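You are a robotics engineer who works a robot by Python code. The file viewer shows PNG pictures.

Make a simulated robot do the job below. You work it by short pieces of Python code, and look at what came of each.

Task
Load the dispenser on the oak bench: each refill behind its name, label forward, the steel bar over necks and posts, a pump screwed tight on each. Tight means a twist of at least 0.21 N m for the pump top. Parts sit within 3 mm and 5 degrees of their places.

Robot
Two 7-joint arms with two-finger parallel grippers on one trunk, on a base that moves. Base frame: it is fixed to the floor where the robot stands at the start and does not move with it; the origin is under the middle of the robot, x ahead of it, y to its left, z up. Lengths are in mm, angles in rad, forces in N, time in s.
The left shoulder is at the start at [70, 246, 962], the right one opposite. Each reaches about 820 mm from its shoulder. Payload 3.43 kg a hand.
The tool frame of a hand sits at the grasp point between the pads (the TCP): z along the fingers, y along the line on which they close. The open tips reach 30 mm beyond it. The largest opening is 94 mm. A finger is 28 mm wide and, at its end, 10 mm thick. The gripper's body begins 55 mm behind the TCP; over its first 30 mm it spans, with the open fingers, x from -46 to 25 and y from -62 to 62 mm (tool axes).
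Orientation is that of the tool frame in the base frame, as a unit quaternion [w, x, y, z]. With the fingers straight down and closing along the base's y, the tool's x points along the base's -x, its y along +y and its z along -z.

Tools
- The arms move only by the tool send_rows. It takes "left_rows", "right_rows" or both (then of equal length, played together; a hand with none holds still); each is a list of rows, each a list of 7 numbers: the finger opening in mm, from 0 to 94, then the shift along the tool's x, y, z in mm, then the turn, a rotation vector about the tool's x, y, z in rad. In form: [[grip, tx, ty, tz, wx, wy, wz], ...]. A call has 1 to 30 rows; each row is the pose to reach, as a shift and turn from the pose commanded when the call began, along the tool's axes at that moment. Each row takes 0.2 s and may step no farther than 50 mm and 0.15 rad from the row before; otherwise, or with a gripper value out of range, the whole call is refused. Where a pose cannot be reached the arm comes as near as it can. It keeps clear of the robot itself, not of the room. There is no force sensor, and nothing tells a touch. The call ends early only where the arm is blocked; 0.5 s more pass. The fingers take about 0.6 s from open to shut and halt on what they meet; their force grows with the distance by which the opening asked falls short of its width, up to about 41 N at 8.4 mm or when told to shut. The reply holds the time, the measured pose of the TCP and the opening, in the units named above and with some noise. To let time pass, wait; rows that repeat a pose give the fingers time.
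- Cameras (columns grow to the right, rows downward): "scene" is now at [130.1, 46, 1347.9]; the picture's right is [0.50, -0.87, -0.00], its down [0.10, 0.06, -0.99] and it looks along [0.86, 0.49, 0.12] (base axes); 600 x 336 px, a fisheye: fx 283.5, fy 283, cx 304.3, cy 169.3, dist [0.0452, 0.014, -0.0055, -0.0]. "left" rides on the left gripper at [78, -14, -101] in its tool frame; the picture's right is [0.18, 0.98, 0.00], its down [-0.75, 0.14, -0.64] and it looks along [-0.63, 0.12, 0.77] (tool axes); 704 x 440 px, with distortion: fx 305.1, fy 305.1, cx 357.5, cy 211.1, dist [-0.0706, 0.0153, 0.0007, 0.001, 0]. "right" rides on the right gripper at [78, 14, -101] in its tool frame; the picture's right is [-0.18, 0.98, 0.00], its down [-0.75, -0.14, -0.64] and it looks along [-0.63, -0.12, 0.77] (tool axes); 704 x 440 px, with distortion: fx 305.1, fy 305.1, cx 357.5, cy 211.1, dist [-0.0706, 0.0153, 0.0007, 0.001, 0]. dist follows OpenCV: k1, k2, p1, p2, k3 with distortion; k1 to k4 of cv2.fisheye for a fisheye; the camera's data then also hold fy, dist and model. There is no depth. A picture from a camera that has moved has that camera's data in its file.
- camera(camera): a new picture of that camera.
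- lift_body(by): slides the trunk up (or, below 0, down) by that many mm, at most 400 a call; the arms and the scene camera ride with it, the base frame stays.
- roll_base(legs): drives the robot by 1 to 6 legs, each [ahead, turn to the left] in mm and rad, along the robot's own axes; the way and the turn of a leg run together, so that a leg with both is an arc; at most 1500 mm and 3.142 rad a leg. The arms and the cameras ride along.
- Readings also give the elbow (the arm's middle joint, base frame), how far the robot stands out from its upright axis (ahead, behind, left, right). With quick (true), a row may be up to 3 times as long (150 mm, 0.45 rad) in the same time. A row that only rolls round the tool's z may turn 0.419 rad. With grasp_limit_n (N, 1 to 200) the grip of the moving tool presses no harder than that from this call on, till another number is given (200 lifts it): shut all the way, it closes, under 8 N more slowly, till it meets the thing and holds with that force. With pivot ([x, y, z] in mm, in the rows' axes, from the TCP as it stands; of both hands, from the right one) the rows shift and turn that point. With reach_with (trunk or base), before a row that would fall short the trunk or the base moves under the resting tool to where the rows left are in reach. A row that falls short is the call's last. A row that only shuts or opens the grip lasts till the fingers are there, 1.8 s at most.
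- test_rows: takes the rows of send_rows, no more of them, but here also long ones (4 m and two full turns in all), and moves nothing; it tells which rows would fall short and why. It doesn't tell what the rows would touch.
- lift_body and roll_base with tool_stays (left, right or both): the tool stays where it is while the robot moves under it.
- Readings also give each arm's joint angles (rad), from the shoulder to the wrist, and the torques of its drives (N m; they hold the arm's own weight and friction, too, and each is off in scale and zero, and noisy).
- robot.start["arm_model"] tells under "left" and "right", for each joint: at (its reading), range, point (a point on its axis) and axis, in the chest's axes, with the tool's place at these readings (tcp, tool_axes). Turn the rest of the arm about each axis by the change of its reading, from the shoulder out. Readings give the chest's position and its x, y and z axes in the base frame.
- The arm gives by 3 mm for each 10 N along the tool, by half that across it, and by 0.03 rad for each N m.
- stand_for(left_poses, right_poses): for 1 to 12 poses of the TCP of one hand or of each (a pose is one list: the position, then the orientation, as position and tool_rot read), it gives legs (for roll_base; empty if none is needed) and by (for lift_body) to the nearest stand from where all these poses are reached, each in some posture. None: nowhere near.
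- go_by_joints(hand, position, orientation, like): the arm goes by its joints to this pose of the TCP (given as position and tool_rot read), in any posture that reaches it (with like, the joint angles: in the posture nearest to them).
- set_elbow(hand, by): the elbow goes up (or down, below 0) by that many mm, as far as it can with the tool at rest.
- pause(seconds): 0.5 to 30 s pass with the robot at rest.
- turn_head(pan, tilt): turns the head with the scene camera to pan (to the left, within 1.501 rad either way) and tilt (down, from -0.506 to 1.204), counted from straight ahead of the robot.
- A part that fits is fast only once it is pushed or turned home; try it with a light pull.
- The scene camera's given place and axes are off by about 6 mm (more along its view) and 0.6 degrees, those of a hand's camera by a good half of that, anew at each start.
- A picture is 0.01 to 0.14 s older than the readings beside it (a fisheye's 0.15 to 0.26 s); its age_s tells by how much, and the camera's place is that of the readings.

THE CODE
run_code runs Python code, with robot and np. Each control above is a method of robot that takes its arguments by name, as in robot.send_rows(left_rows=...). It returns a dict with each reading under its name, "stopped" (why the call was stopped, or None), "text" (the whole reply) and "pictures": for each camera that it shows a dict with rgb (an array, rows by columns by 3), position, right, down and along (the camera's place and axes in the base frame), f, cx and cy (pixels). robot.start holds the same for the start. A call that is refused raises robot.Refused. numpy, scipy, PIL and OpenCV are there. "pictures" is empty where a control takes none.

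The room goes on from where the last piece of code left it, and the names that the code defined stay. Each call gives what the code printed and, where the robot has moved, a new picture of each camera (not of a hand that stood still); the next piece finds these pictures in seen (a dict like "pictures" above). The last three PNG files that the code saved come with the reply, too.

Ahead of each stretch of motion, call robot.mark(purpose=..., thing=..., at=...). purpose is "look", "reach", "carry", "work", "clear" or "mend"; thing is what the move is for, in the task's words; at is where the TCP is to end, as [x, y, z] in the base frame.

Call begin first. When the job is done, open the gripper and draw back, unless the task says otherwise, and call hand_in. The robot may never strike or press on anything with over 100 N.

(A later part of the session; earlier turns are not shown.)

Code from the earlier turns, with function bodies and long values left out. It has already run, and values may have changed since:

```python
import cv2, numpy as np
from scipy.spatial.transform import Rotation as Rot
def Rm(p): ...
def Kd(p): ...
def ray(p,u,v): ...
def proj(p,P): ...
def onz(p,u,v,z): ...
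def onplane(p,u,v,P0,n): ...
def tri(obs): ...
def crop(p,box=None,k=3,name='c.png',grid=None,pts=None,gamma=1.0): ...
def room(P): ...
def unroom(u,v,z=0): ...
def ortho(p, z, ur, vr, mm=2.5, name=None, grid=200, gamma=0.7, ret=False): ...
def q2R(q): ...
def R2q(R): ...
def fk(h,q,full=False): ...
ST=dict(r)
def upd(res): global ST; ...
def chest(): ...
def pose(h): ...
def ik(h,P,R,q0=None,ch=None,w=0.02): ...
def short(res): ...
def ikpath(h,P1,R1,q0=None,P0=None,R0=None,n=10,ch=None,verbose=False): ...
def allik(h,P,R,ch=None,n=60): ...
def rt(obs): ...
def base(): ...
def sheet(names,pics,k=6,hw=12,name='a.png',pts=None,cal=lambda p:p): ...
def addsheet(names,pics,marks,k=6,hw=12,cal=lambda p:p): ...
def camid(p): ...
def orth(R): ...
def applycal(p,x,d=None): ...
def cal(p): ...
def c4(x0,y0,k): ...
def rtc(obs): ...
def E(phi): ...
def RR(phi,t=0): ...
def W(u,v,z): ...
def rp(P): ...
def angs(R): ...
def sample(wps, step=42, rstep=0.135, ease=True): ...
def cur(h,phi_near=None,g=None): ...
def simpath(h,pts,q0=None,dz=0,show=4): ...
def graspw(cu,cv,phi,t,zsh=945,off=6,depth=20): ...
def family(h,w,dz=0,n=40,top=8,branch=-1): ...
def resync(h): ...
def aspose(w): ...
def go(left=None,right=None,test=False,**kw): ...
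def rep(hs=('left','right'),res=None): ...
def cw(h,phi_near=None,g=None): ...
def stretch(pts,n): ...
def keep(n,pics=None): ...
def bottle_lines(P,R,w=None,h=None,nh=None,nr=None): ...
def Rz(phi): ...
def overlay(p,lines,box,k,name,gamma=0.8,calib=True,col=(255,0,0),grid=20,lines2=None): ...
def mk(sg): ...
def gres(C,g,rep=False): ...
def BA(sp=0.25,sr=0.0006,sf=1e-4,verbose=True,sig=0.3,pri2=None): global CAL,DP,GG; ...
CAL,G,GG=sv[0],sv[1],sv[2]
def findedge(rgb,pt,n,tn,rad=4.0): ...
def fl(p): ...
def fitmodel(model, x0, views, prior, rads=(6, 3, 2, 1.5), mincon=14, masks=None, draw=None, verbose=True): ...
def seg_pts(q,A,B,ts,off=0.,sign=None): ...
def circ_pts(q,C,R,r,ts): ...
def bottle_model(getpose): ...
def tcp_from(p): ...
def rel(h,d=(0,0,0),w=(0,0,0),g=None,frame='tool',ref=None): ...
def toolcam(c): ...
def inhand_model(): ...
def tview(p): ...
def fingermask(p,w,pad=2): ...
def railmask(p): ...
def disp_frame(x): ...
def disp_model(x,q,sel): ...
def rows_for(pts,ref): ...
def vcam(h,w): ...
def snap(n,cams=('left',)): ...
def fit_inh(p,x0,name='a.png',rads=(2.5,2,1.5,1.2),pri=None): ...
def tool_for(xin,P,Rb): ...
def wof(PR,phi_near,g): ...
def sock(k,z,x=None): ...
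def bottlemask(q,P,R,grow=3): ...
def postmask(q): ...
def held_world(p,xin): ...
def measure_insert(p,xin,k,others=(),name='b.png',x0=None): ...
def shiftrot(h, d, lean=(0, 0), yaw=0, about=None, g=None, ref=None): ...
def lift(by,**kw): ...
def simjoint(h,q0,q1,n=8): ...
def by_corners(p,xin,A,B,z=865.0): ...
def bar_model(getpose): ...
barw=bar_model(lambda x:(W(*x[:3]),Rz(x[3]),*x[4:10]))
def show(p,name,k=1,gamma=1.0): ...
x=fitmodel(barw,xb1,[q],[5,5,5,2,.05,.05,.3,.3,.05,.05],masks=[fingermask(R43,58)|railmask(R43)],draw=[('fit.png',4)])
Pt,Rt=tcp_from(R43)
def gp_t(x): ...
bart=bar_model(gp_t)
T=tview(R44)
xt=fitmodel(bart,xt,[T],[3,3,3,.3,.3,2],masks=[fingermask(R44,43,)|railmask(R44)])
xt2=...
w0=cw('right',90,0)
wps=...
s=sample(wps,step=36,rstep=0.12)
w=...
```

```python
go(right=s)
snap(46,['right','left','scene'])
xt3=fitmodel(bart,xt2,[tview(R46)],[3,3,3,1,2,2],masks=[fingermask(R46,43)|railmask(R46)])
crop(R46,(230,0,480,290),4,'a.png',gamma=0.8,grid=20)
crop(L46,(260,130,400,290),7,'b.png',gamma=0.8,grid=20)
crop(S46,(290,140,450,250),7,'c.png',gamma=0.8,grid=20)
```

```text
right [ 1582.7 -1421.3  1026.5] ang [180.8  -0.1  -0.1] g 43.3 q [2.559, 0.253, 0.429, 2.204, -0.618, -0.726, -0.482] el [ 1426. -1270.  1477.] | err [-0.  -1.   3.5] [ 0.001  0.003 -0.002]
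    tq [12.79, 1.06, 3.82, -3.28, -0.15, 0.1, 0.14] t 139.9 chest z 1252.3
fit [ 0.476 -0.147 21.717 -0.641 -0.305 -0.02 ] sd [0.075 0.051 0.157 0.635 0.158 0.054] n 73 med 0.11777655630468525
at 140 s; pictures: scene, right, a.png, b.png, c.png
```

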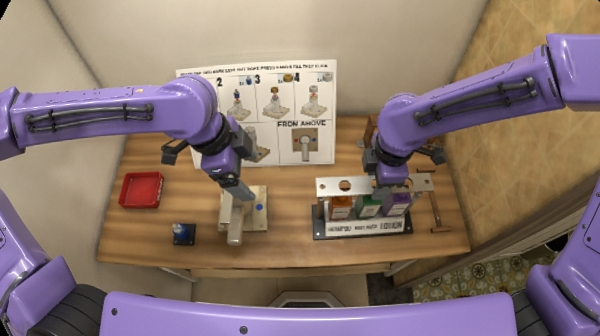

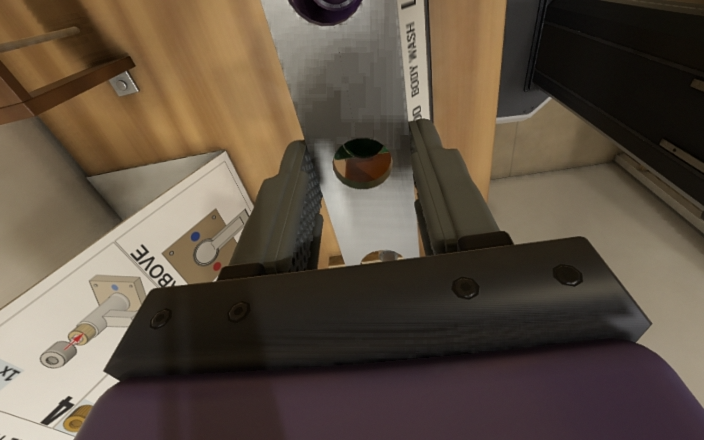

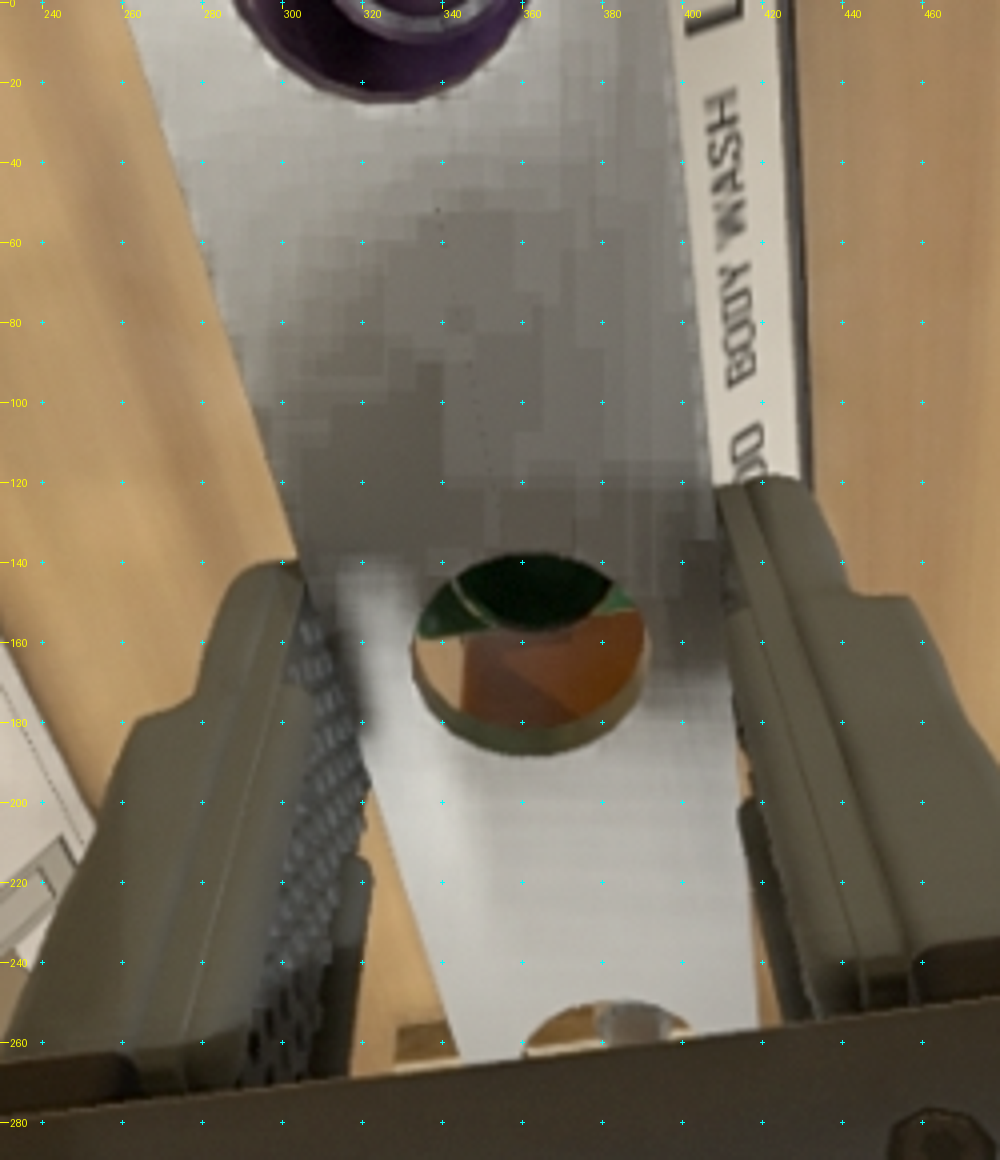

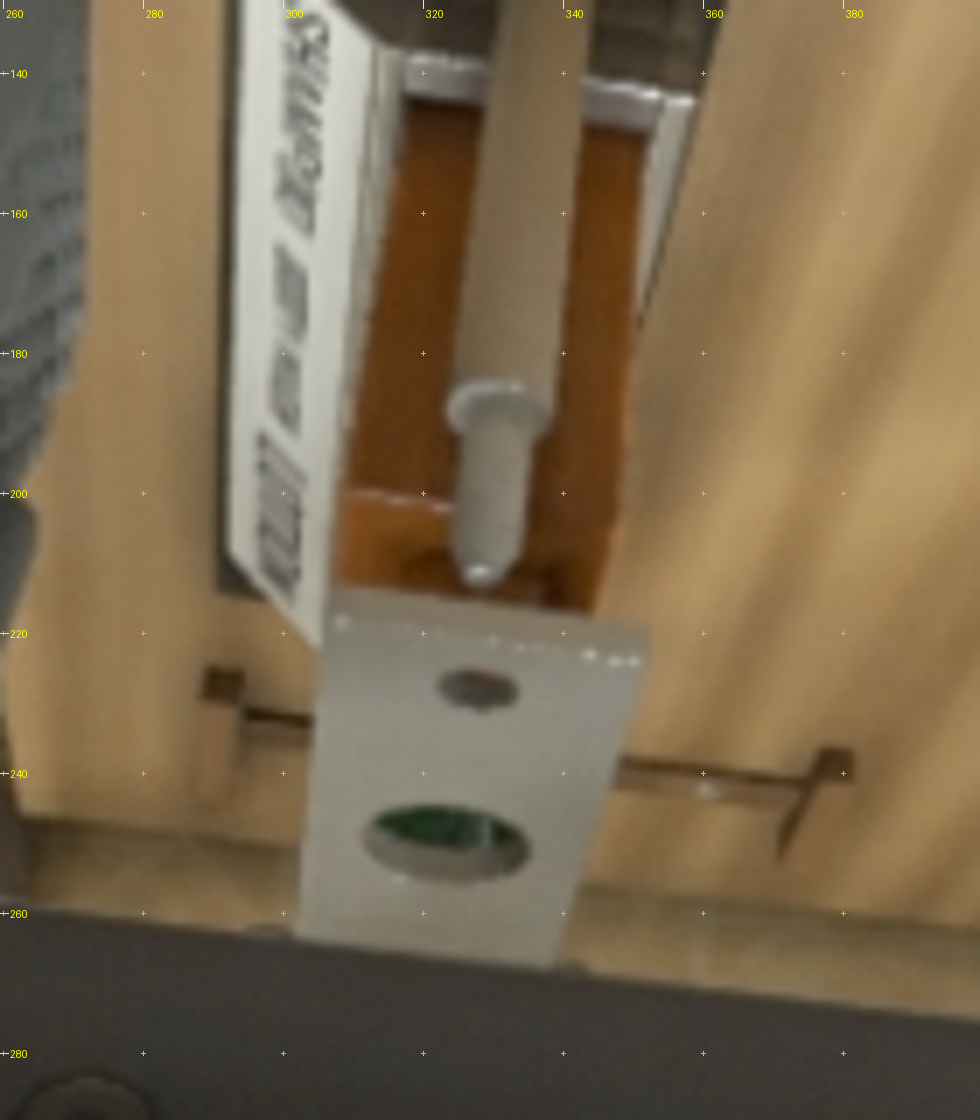

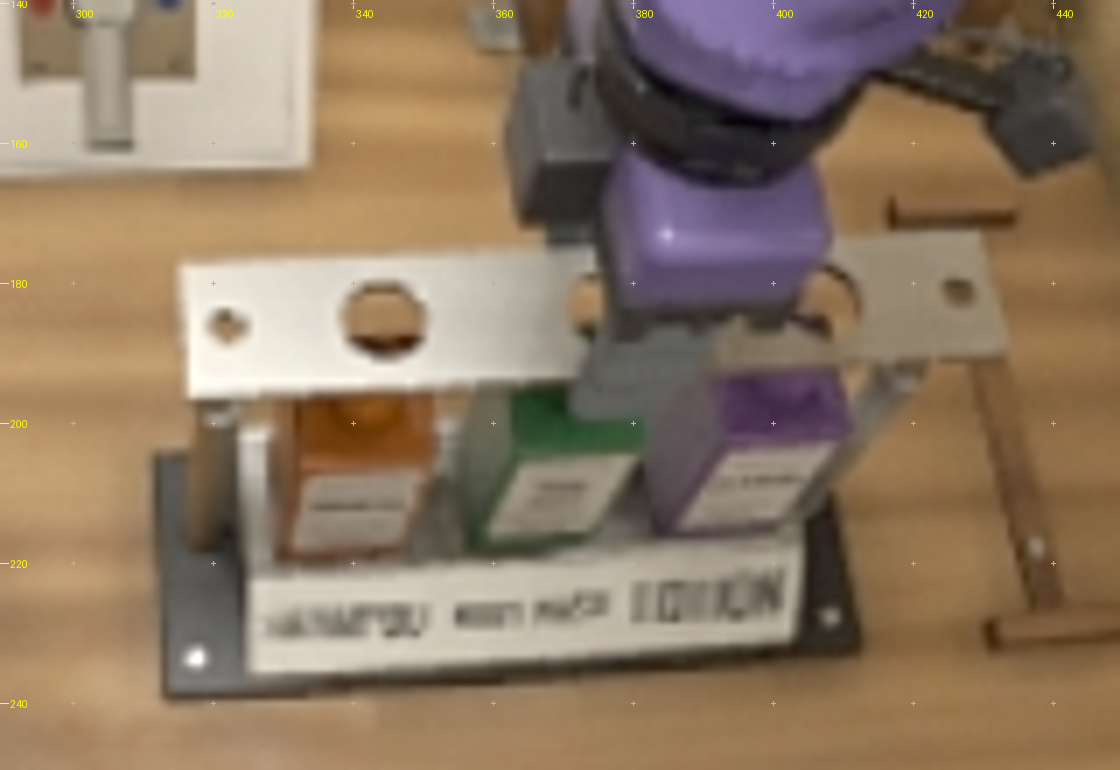

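```python
T=tview(R46)
zt=1026.5-979
def ring(c,r,n=40,R=np.eye(3)): 
    t=np.linspace(0,2*np.pi,n); return np.array(c)+r*(np.cos(t)[:,None]*R[:,0]+np.sin(t)[:,None]*R[:,1])
L=[ring([xt3[0]+k*69.9,xt3[1],zt],r) for k in(0,1) for r in(9.4,11.5)]
overlay(T,L,(280,0,380,40),12,'a.png',gamma=0.6,calib=False,grid=10)
overlay(T,L,(325,130,400,195),12,'b.png',gamma=0.55,calib=False,grid=10)
q=cal(L46)
xl=fitmodel(barw,[1582.7,-1421,1004.8,0.75,44,259.417,13.25,5.4,69.9,116.6],[q],[3,3,3,.3,.05,.05,.05,.05,.05,.05],masks=[railmask(L46)],rads=(3,2,1.5),draw=[('c.png',8)])
print(G['tipL'], proj(q,W(*G['tipL'])) if abs(G['tipL'][1])>1000 else proj(q,G['tipL']))
```

```text
fit [ 1582.484 -1420.818  1005.773     0.796    43.989   259.422    12.976     5.386    69.888   116.601] sd [0.958 0.271 0.53  0.167 0.053 0.051 0.16  0.054 0.054 0.05 ] n 83 med 0.11586442503001551
[2207.686  160.476  986.148] [[328.596 210.98 ]]
at 140 s; pictures: a.png, b.png, c.png
```

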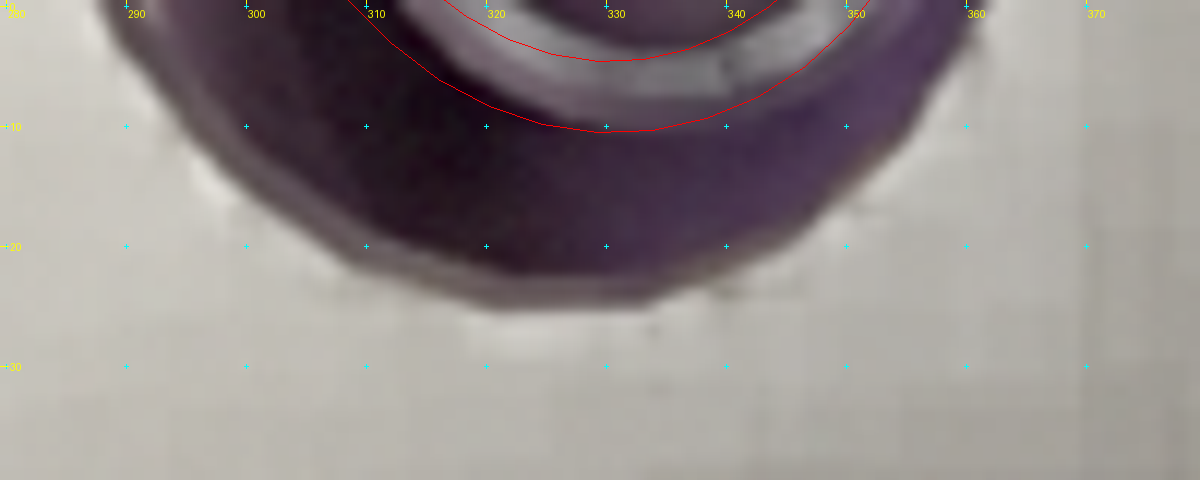

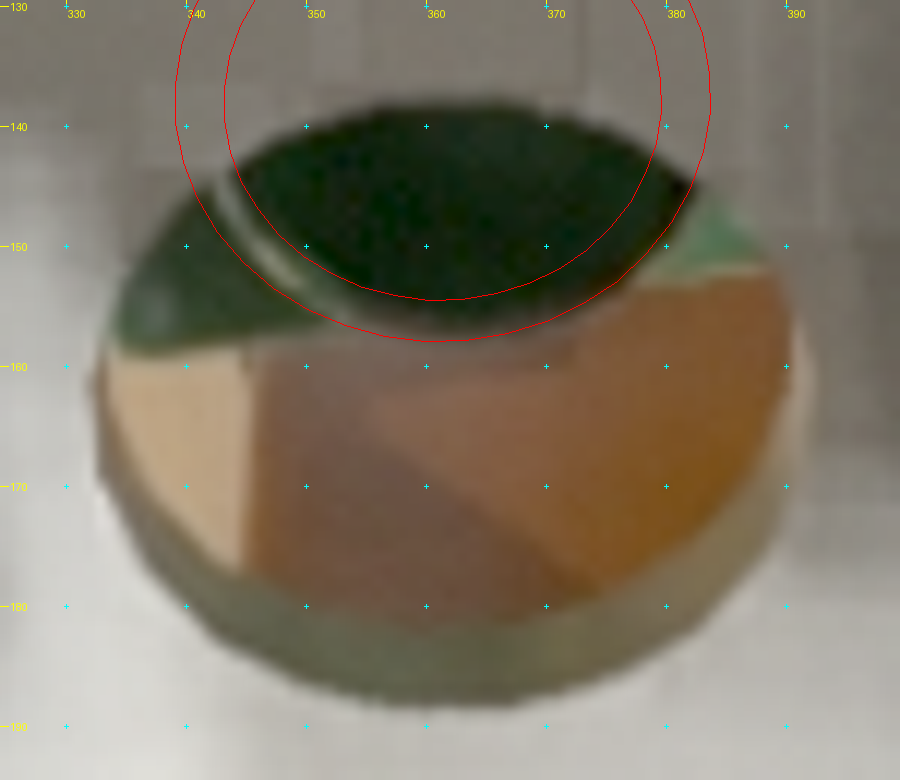

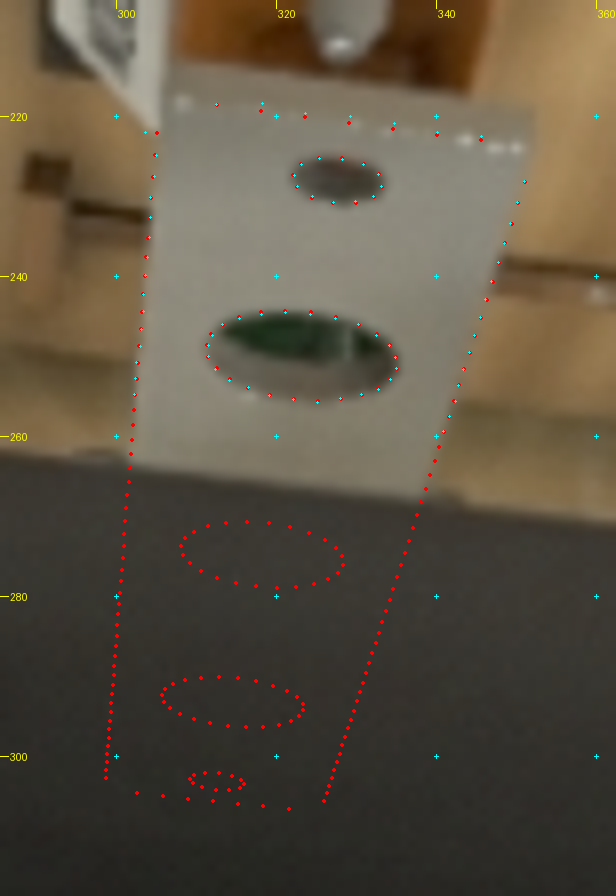

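```python
w0=cw('right',180,0)
w=[1582.7,-1419.9,1011.0,180.7,0,0]
go(right=sample([w0,w],step=7))
snap(47,['right','left'])
def barcheck(Rp,Lp,ztcp):
    T=tview(Rp); xt=fitmodel(bart,xt3,[T],[3,3,3,1,2,2],masks=[fingermask(Rp,43)|railmask(Rp)])
    L=[ring([xt[0]+k*69.9,xt[1],ztcp-979],r) for k in(0,1) for r in(9.4,11.5)]
    overlay(T,L,(280,0,380,40),12,'a.png',gamma=0.6,calib=False,grid=10)
    overlay(T,L,(325,120,400,195),12,'b.png',gamma=0.55,calib=False,grid=10)
    crop(Lp,(290,170,370,270),10,'c.png',gamma=0.8,grid=10)
barcheck(R47,L47,ST['right_position'][2])
```

```text
right [ 1582.6 -1421.7  1014.7] ang [180.8  -0.1   0. ] g 43.3 q [2.531, 0.23, 0.419, 2.201, -0.644, -0.684, -0.476] el [ 1434. -1280.  1471.] | err [-0.1 -1.8  3.7] [-0.001  0.002 -0.001]
    tq [13.11, 1.16, 4.07, -3.49, -0.13, 0.03, 0.1] t 140.9 chest z 1252.3
fit [ 0.487 -0.144 21.677 -0.696 -0.282 -0.022] sd [0.075 0.055 0.159 0.636 0.165 0.055] n 73 med 0.10632189647141028
at 141 s; pictures: scene, right, a.png, b.png, c.png
```

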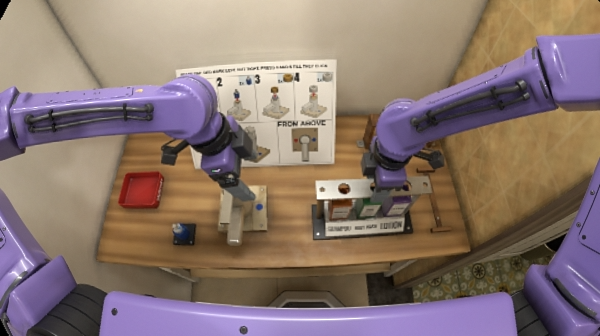

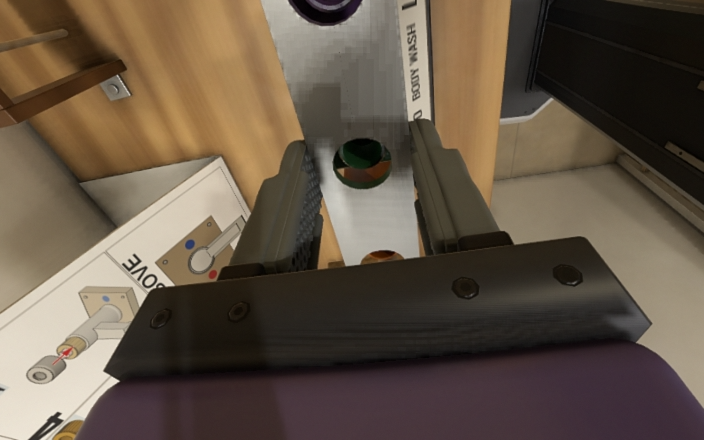

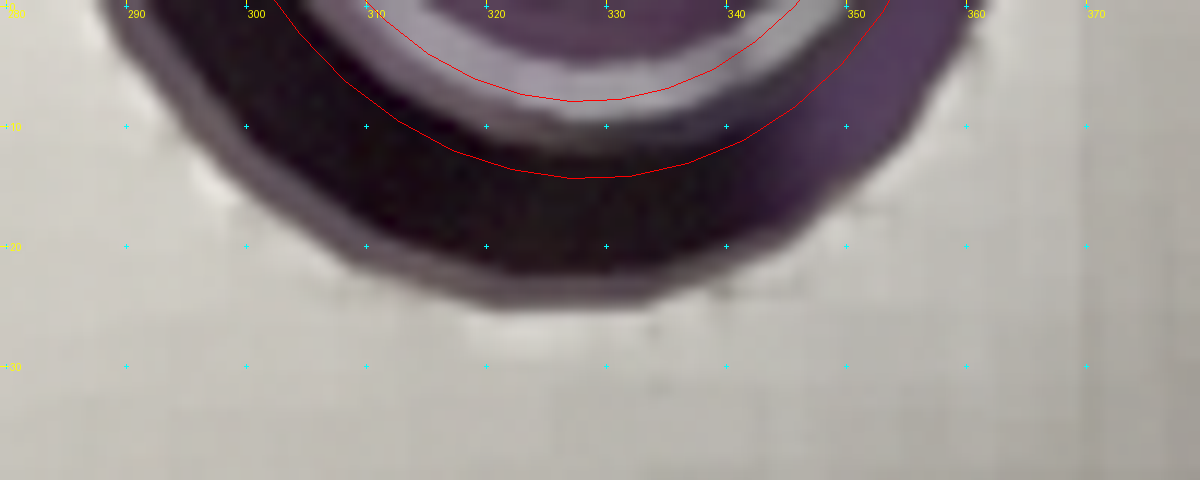

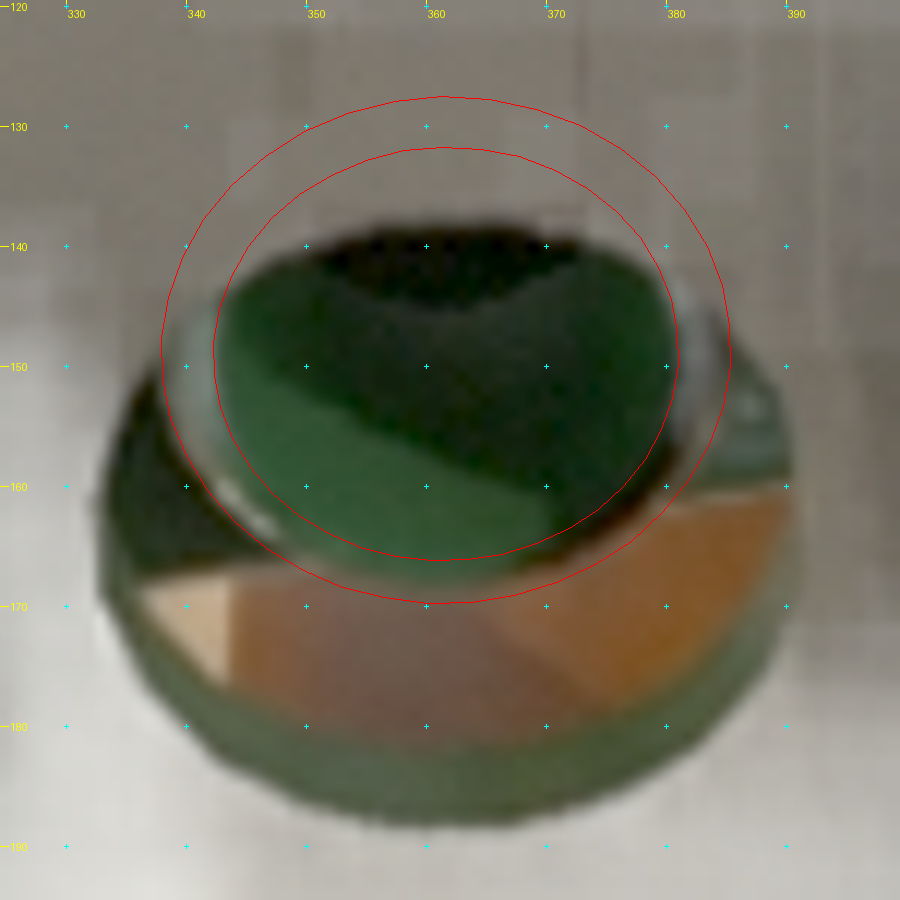

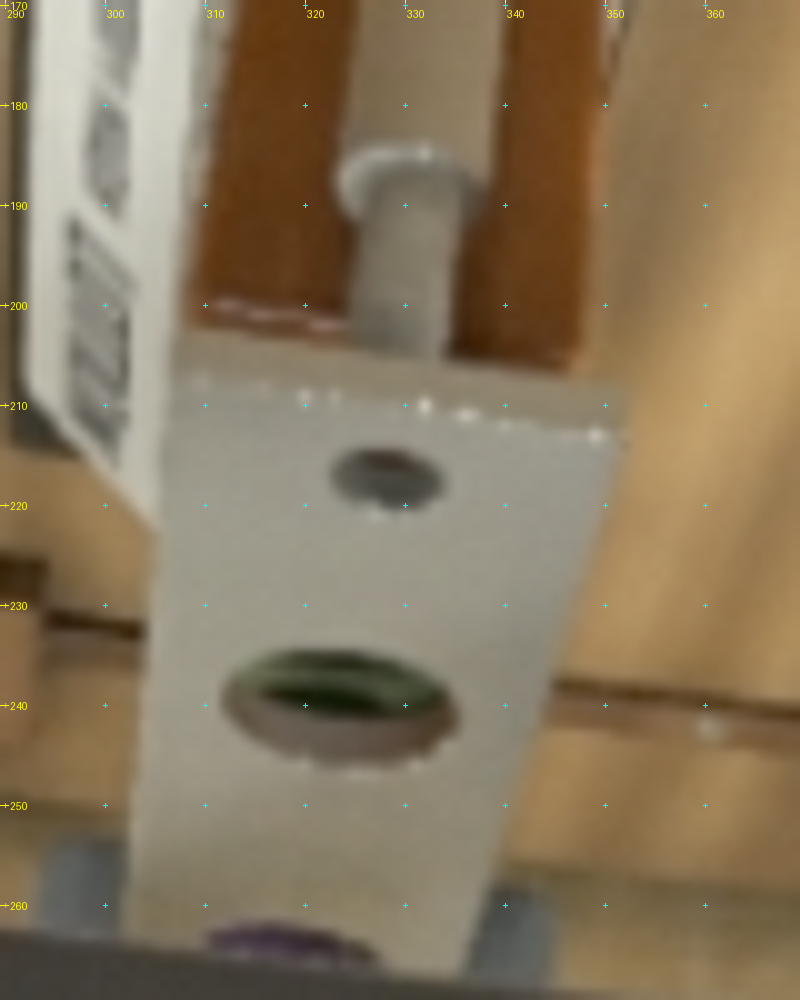

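```python
w0=cw('right',180,0)
w=[1582.4,-1419.8,995.0,180.7,0,0]
go(right=sample([w0,w],step=5))
snap(48,['right','left'])
barcheck(R48,L48,ST['right_position'][2])
```

```text
right [ 1583.5 -1420.9   997.3] ang [180.8  -0.1   0. ] g 43.3 q [2.485, 0.195, 0.403, 2.19, -0.682, -0.625, -0.471] el [ 1442. -1292.  1463.] | err [ 1.1 -1.1  2.3] [-0.001  0.002 -0.001]
    tq [13.5, 0.6, 3.23, -3.45, -0.18, 0.06, 0.06] t 142.3 chest z 1252.3
fit [ 0.521 -0.103 21.574 -0.51  -0.309 -0.027] sd [0.082 0.058 0.163 0.642 0.161 0.06 ] n 72 med 0.14577133710107432
at 142 s; pictures: scene, right, a.png, b.png, c.png
```

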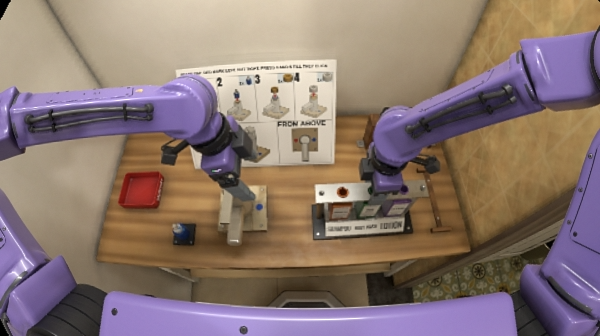

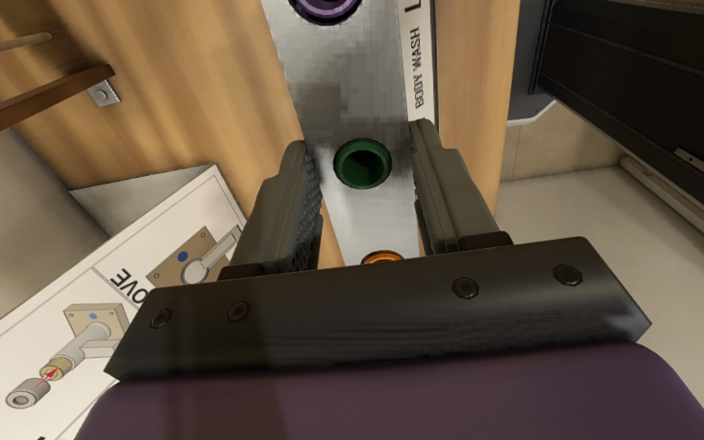

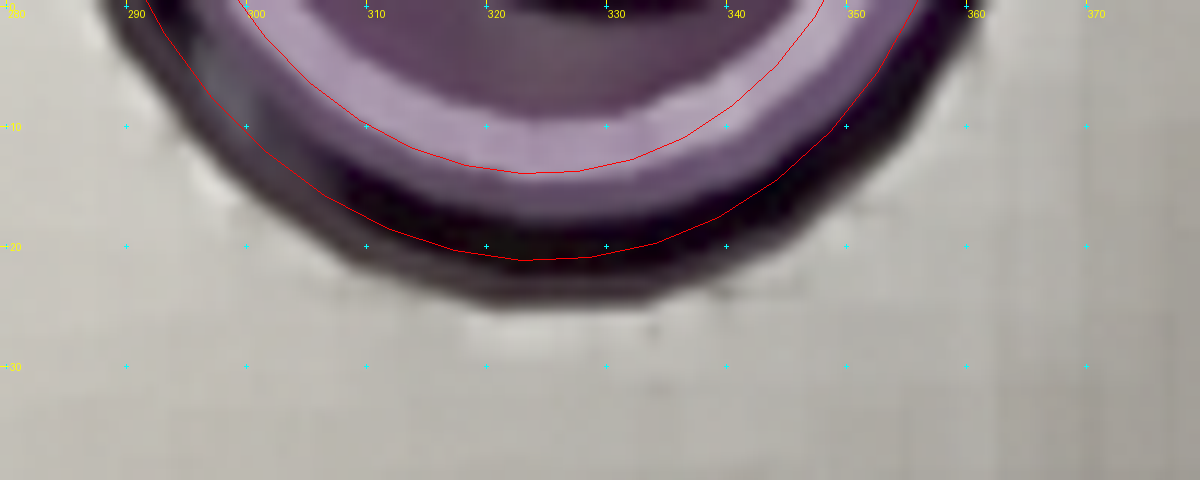

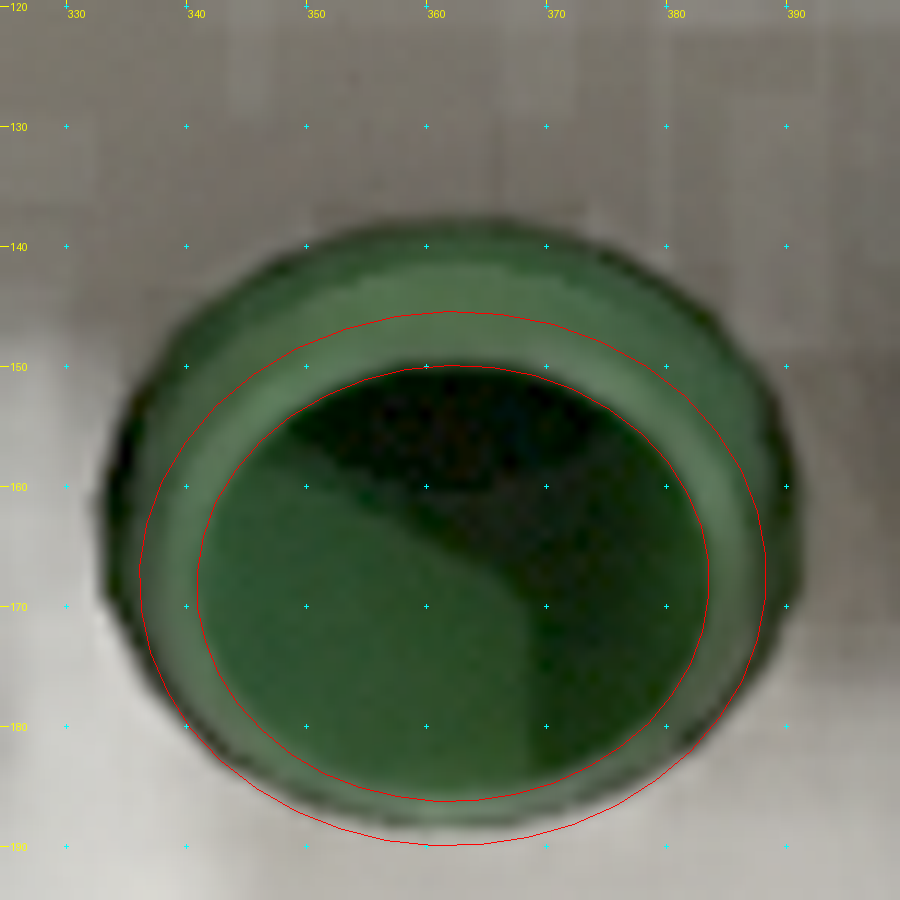

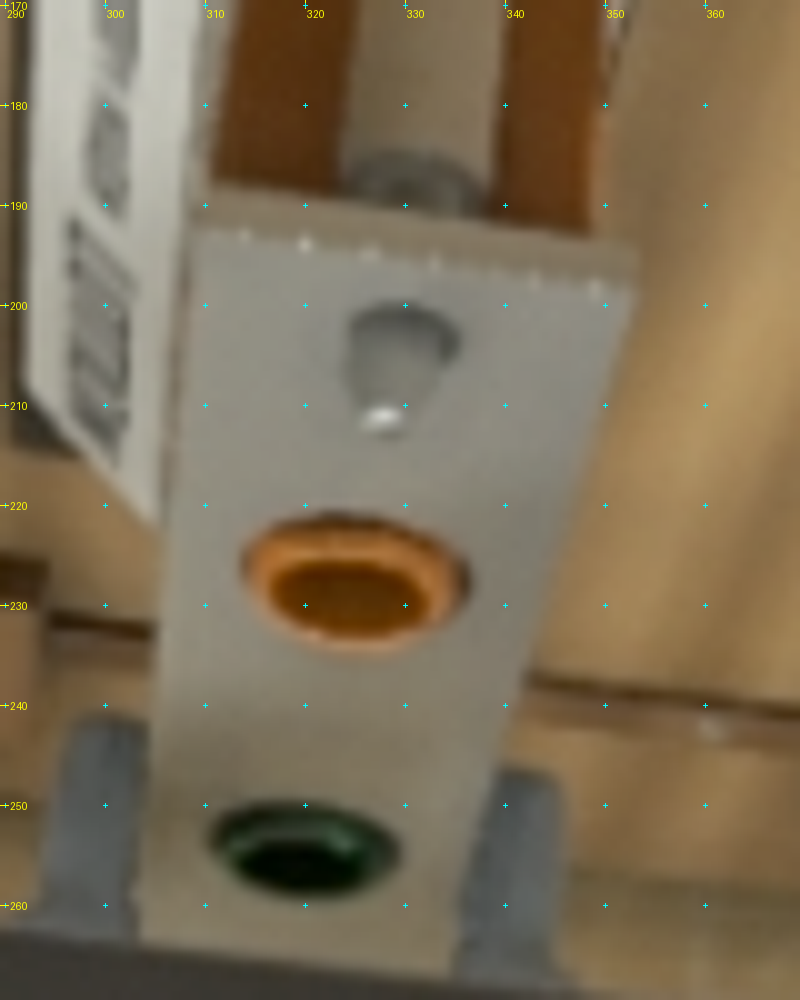

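```python
w0=cw('right',180,0)
w=[1582.2,-1419.8,982.3,180.7,0,0]
go(right=sample([w0,w],step=4))
snap(49,['right','left'])
barcheck(R49,L49,ST['right_position'][2])
crop(L49,(290,160,370,270),10,'c.png',gamma=0.8,grid=10)
```

```text
right [ 1582.4 -1421.5   987.2] ang [180.8   0.    0. ] g 43.8 q [2.456, 0.178, 0.393, 2.176, -0.702, -0.595, -0.471] el [ 1447. -1301.  1458.] | err [ 0.2 -1.7  4.9] [ 0.     0.    -0.001]
    tq [10.64, 1.22, 2.47, -2.41, -0.01, 0.13, 0.06] t 143.6 chest z 1253.1
fit [ 0.482 -0.106 21.828 -0.148 -0.39  -0.042] sd [0.098 0.058 0.21  0.692 0.179 0.061] n 67 med 0.19145751724601057
at 144 s; pictures: scene, right, a.png, b.png, c.png
```

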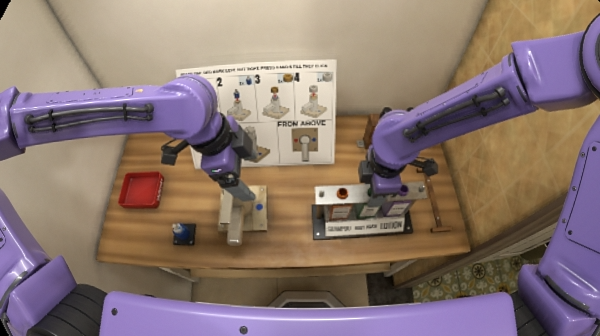

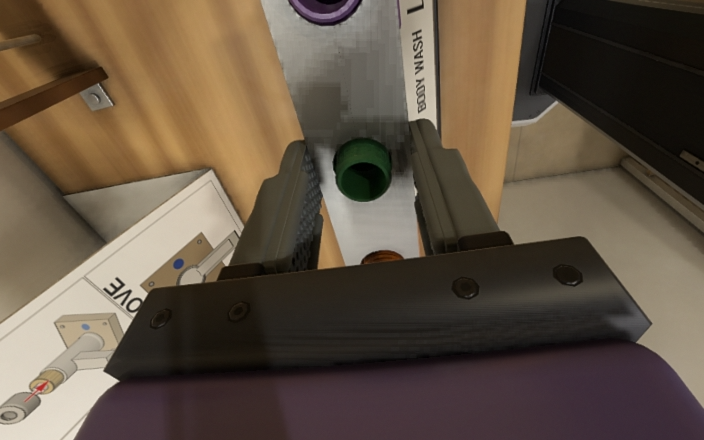

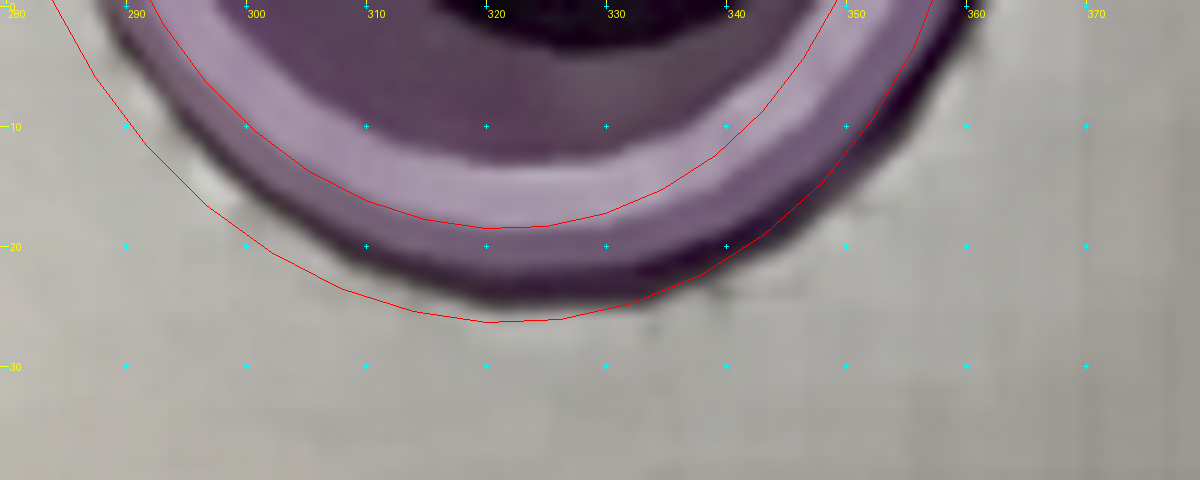

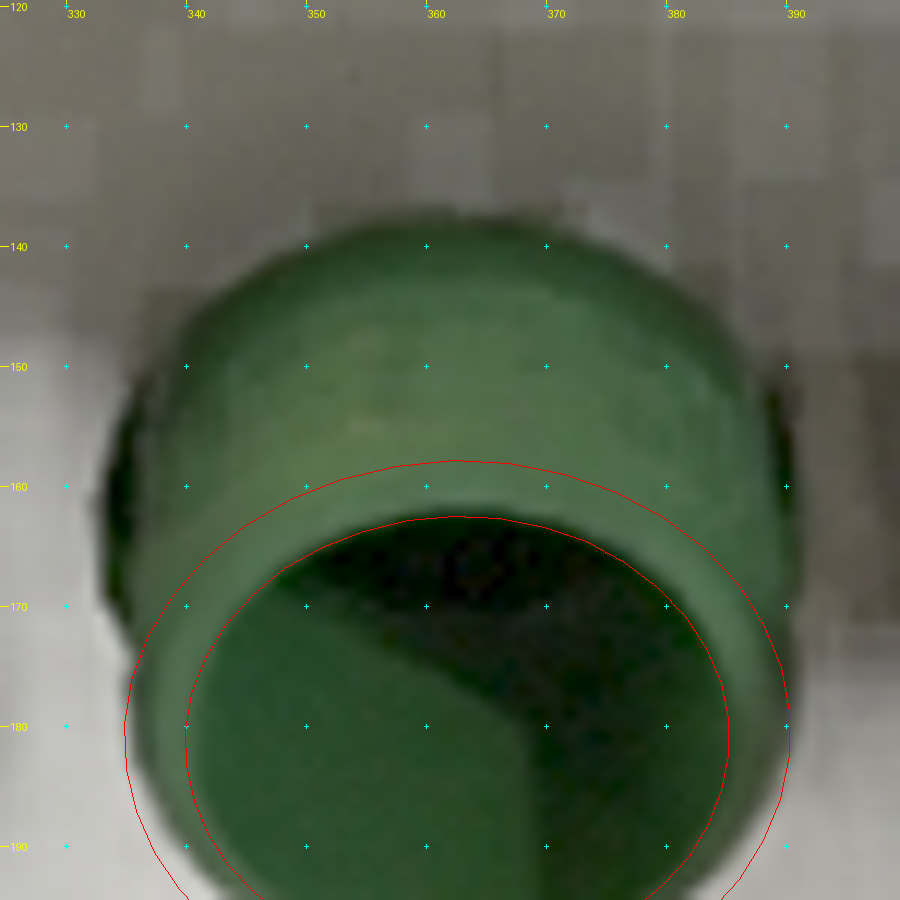

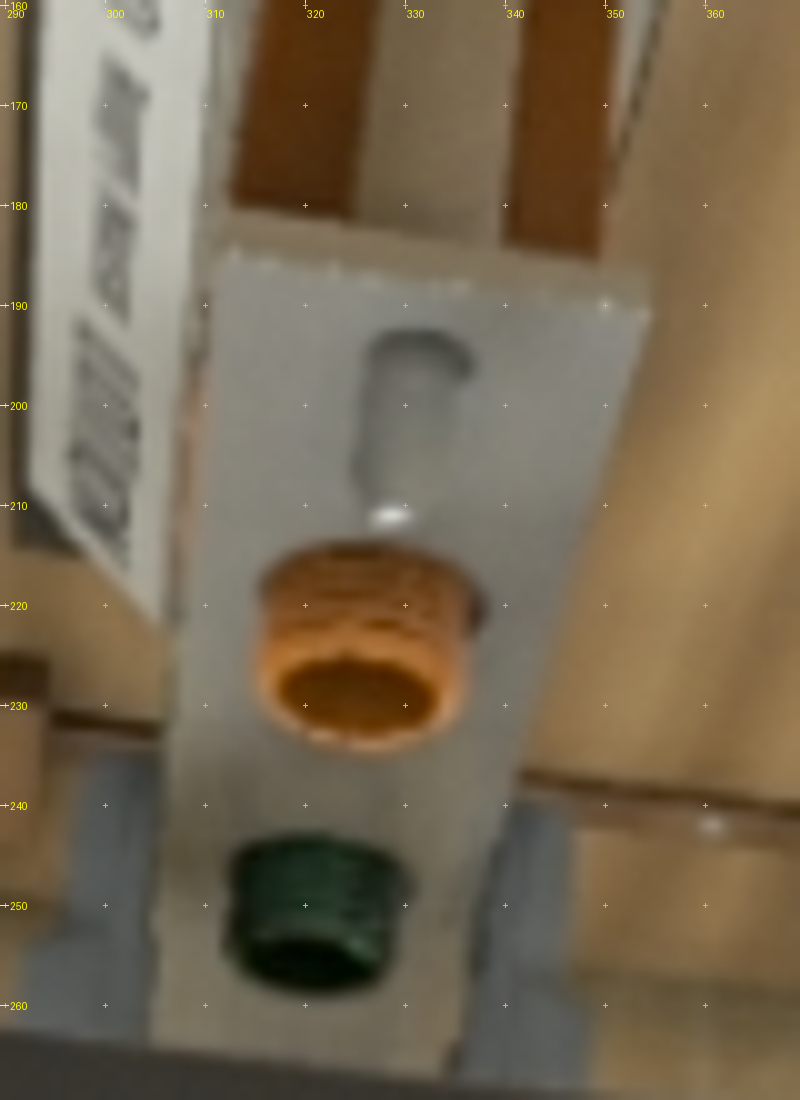

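```python
robot.mark(purpose='clear',thing='steel bar',at=list(W(1582.2,-1420.0,1000)))
w0=cw('right',180,58); w0[2]+=2
w1=list(w0); w1[2]=1000; w1[5]=62
go(right=[w0,w0,w0]+sample([w0,w1],step=10))
snap(50,['right','left','scene'])
q=cal(L50)
xl=fitmodel(barw,[1582.5,-1420,962,0.75,44,259.417,13.25,5.4,69.9,116.6],[q],[1,3,3,.3,.05,.05,.05,.05,.05,.05],masks=[railmask(L50)],rads=(3,2,1.5),draw=[('a.png',8)])
q=cal(R50)
xr=fitmodel(barw,[1582.5,-1420,962,0.75,44,259.417,13.25,5.4,69.9,116.6],[q],[3,3,3,.3,.05,.05,.05,.05,.05,.05],masks=[railmask(R50)|fingermask(R50,62)],rads=(5,3,2,1.5),draw=[('b.png',3)])
crop(S50,(290,140,450,250),7,'c.png',gamma=0.8,grid=20)
```

```text
Traceback (most recent call last):
  File "code106", line 4, in <module>
    go(right=[w0,w0,w0]+sample([w0,w1],step=10))
    ~~^^^^^^^^^^^^^^^^^^^^^^^^^^^^^^^^^^^^^^^^^^
  File "code33", line 22, in go
    res=upd(robot.send_rows(**{h+'_rows':rows_for(s[a:b],CMD[h]) for h,s in seqs.items()},**kw))
            ~~~~~~~~~~~~~~~^^^^^^^^^^^^^^^^^^^^^^^^^^^^^^^^^^^^^^^^^^^^^^^^^^^^^^^^^^^^^^^^^^^^
Refused: -1564.7362220908835 is not a number from -1500 to 1500
at 144 s; pictures: none, as the robot has not moved
```

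```python
_sample=sample
def path(*a,**k): return [list(map(float,r)) for r in _sample(*a,**k)]
rows=[w0,w0,w0]+path([w0,w1],step=10)
print(np.round(rows,1))
assert all(np.linalg.norm(np.array(r[:3])-w0[:3])<20 for r in rows)
go(right=rows)
snap(50,['right','left','scene'])
q=cal(L50)
xl=fitmodel(barw,[1582.5,-1420,962,0.75,44,259.417,13.25,5.4,69.9,116.6],[q],[1,3,3,.3,.05,.05,.05,.05,.05,.05],masks=[railmask(L50)],rads=(3,2,1.5),draw=[('a.png',8)])
q=cal(R50)
xr=fitmodel(barw,[1582.5,-1420,962,0.75,44,259.417,13.25,5.4,69.9,116.6],[q],[3,3,3,.3,.05,.05,.05,.05,.05,.05],masks=[railmask(R50)|fingermask(R50,62)],rads=(5,3,2,1.5),draw=[('b.png',3)])
crop(S50,(290,140,450,250),7,'c.png',gamma=0.8,grid=20)
```

```text
[[ 1582.2 -1419.8   984.3   180.7    -0.     58. ]
 [ 1582.2 -1419.8   984.3   180.7    -0.     58. ]
 [ 1582.2 -1419.8   984.3   180.7    -0.     58. ]
 [ 1582.2 -1419.8   989.3   180.7     0.     59.3]
 [ 1582.2 -1419.8   995.    180.7     0.     60.7]
 [ 1582.2 -1419.8  1000.    180.7     0.     62. ]]
right [ 1584.3 -1420.2  1001.1] ang [180.8   0.    0. ] g 62.6 q [2.494, 0.201, 0.407, 2.19, -0.67, -0.637, -0.476] el [ 1441. -1289.  1467.] | err [ 2.1 -0.4  1.1] [ 0.     0.    -0.002]
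    tq [12.34, 1.27, 3.29, -3.35, -0.17, 0.14, 0.02] t 145.6 chest z 1254.0
fit [ 1585.014 -1419.328   964.07      0.822    43.991   259.419    13.234     5.413    69.896   116.607] sd [0.908 0.153 0.624 0.099 0.052 0.05  0.055 0.055 0.05  0.051] n 140 med 0.20723337518644078
fit [ 1582.596 -1419.944   962.674     0.645    44.016   259.417    13.456     5.4      69.888   116.6  ] sd [0.115 0.043 0.202 0.046 0.053 0.05  0.064 0.05  0.053 0.05 ] n 108 med 0.17950106760461432
at 146 s; pictures: scene, right, a.png, b.png, c.png
```

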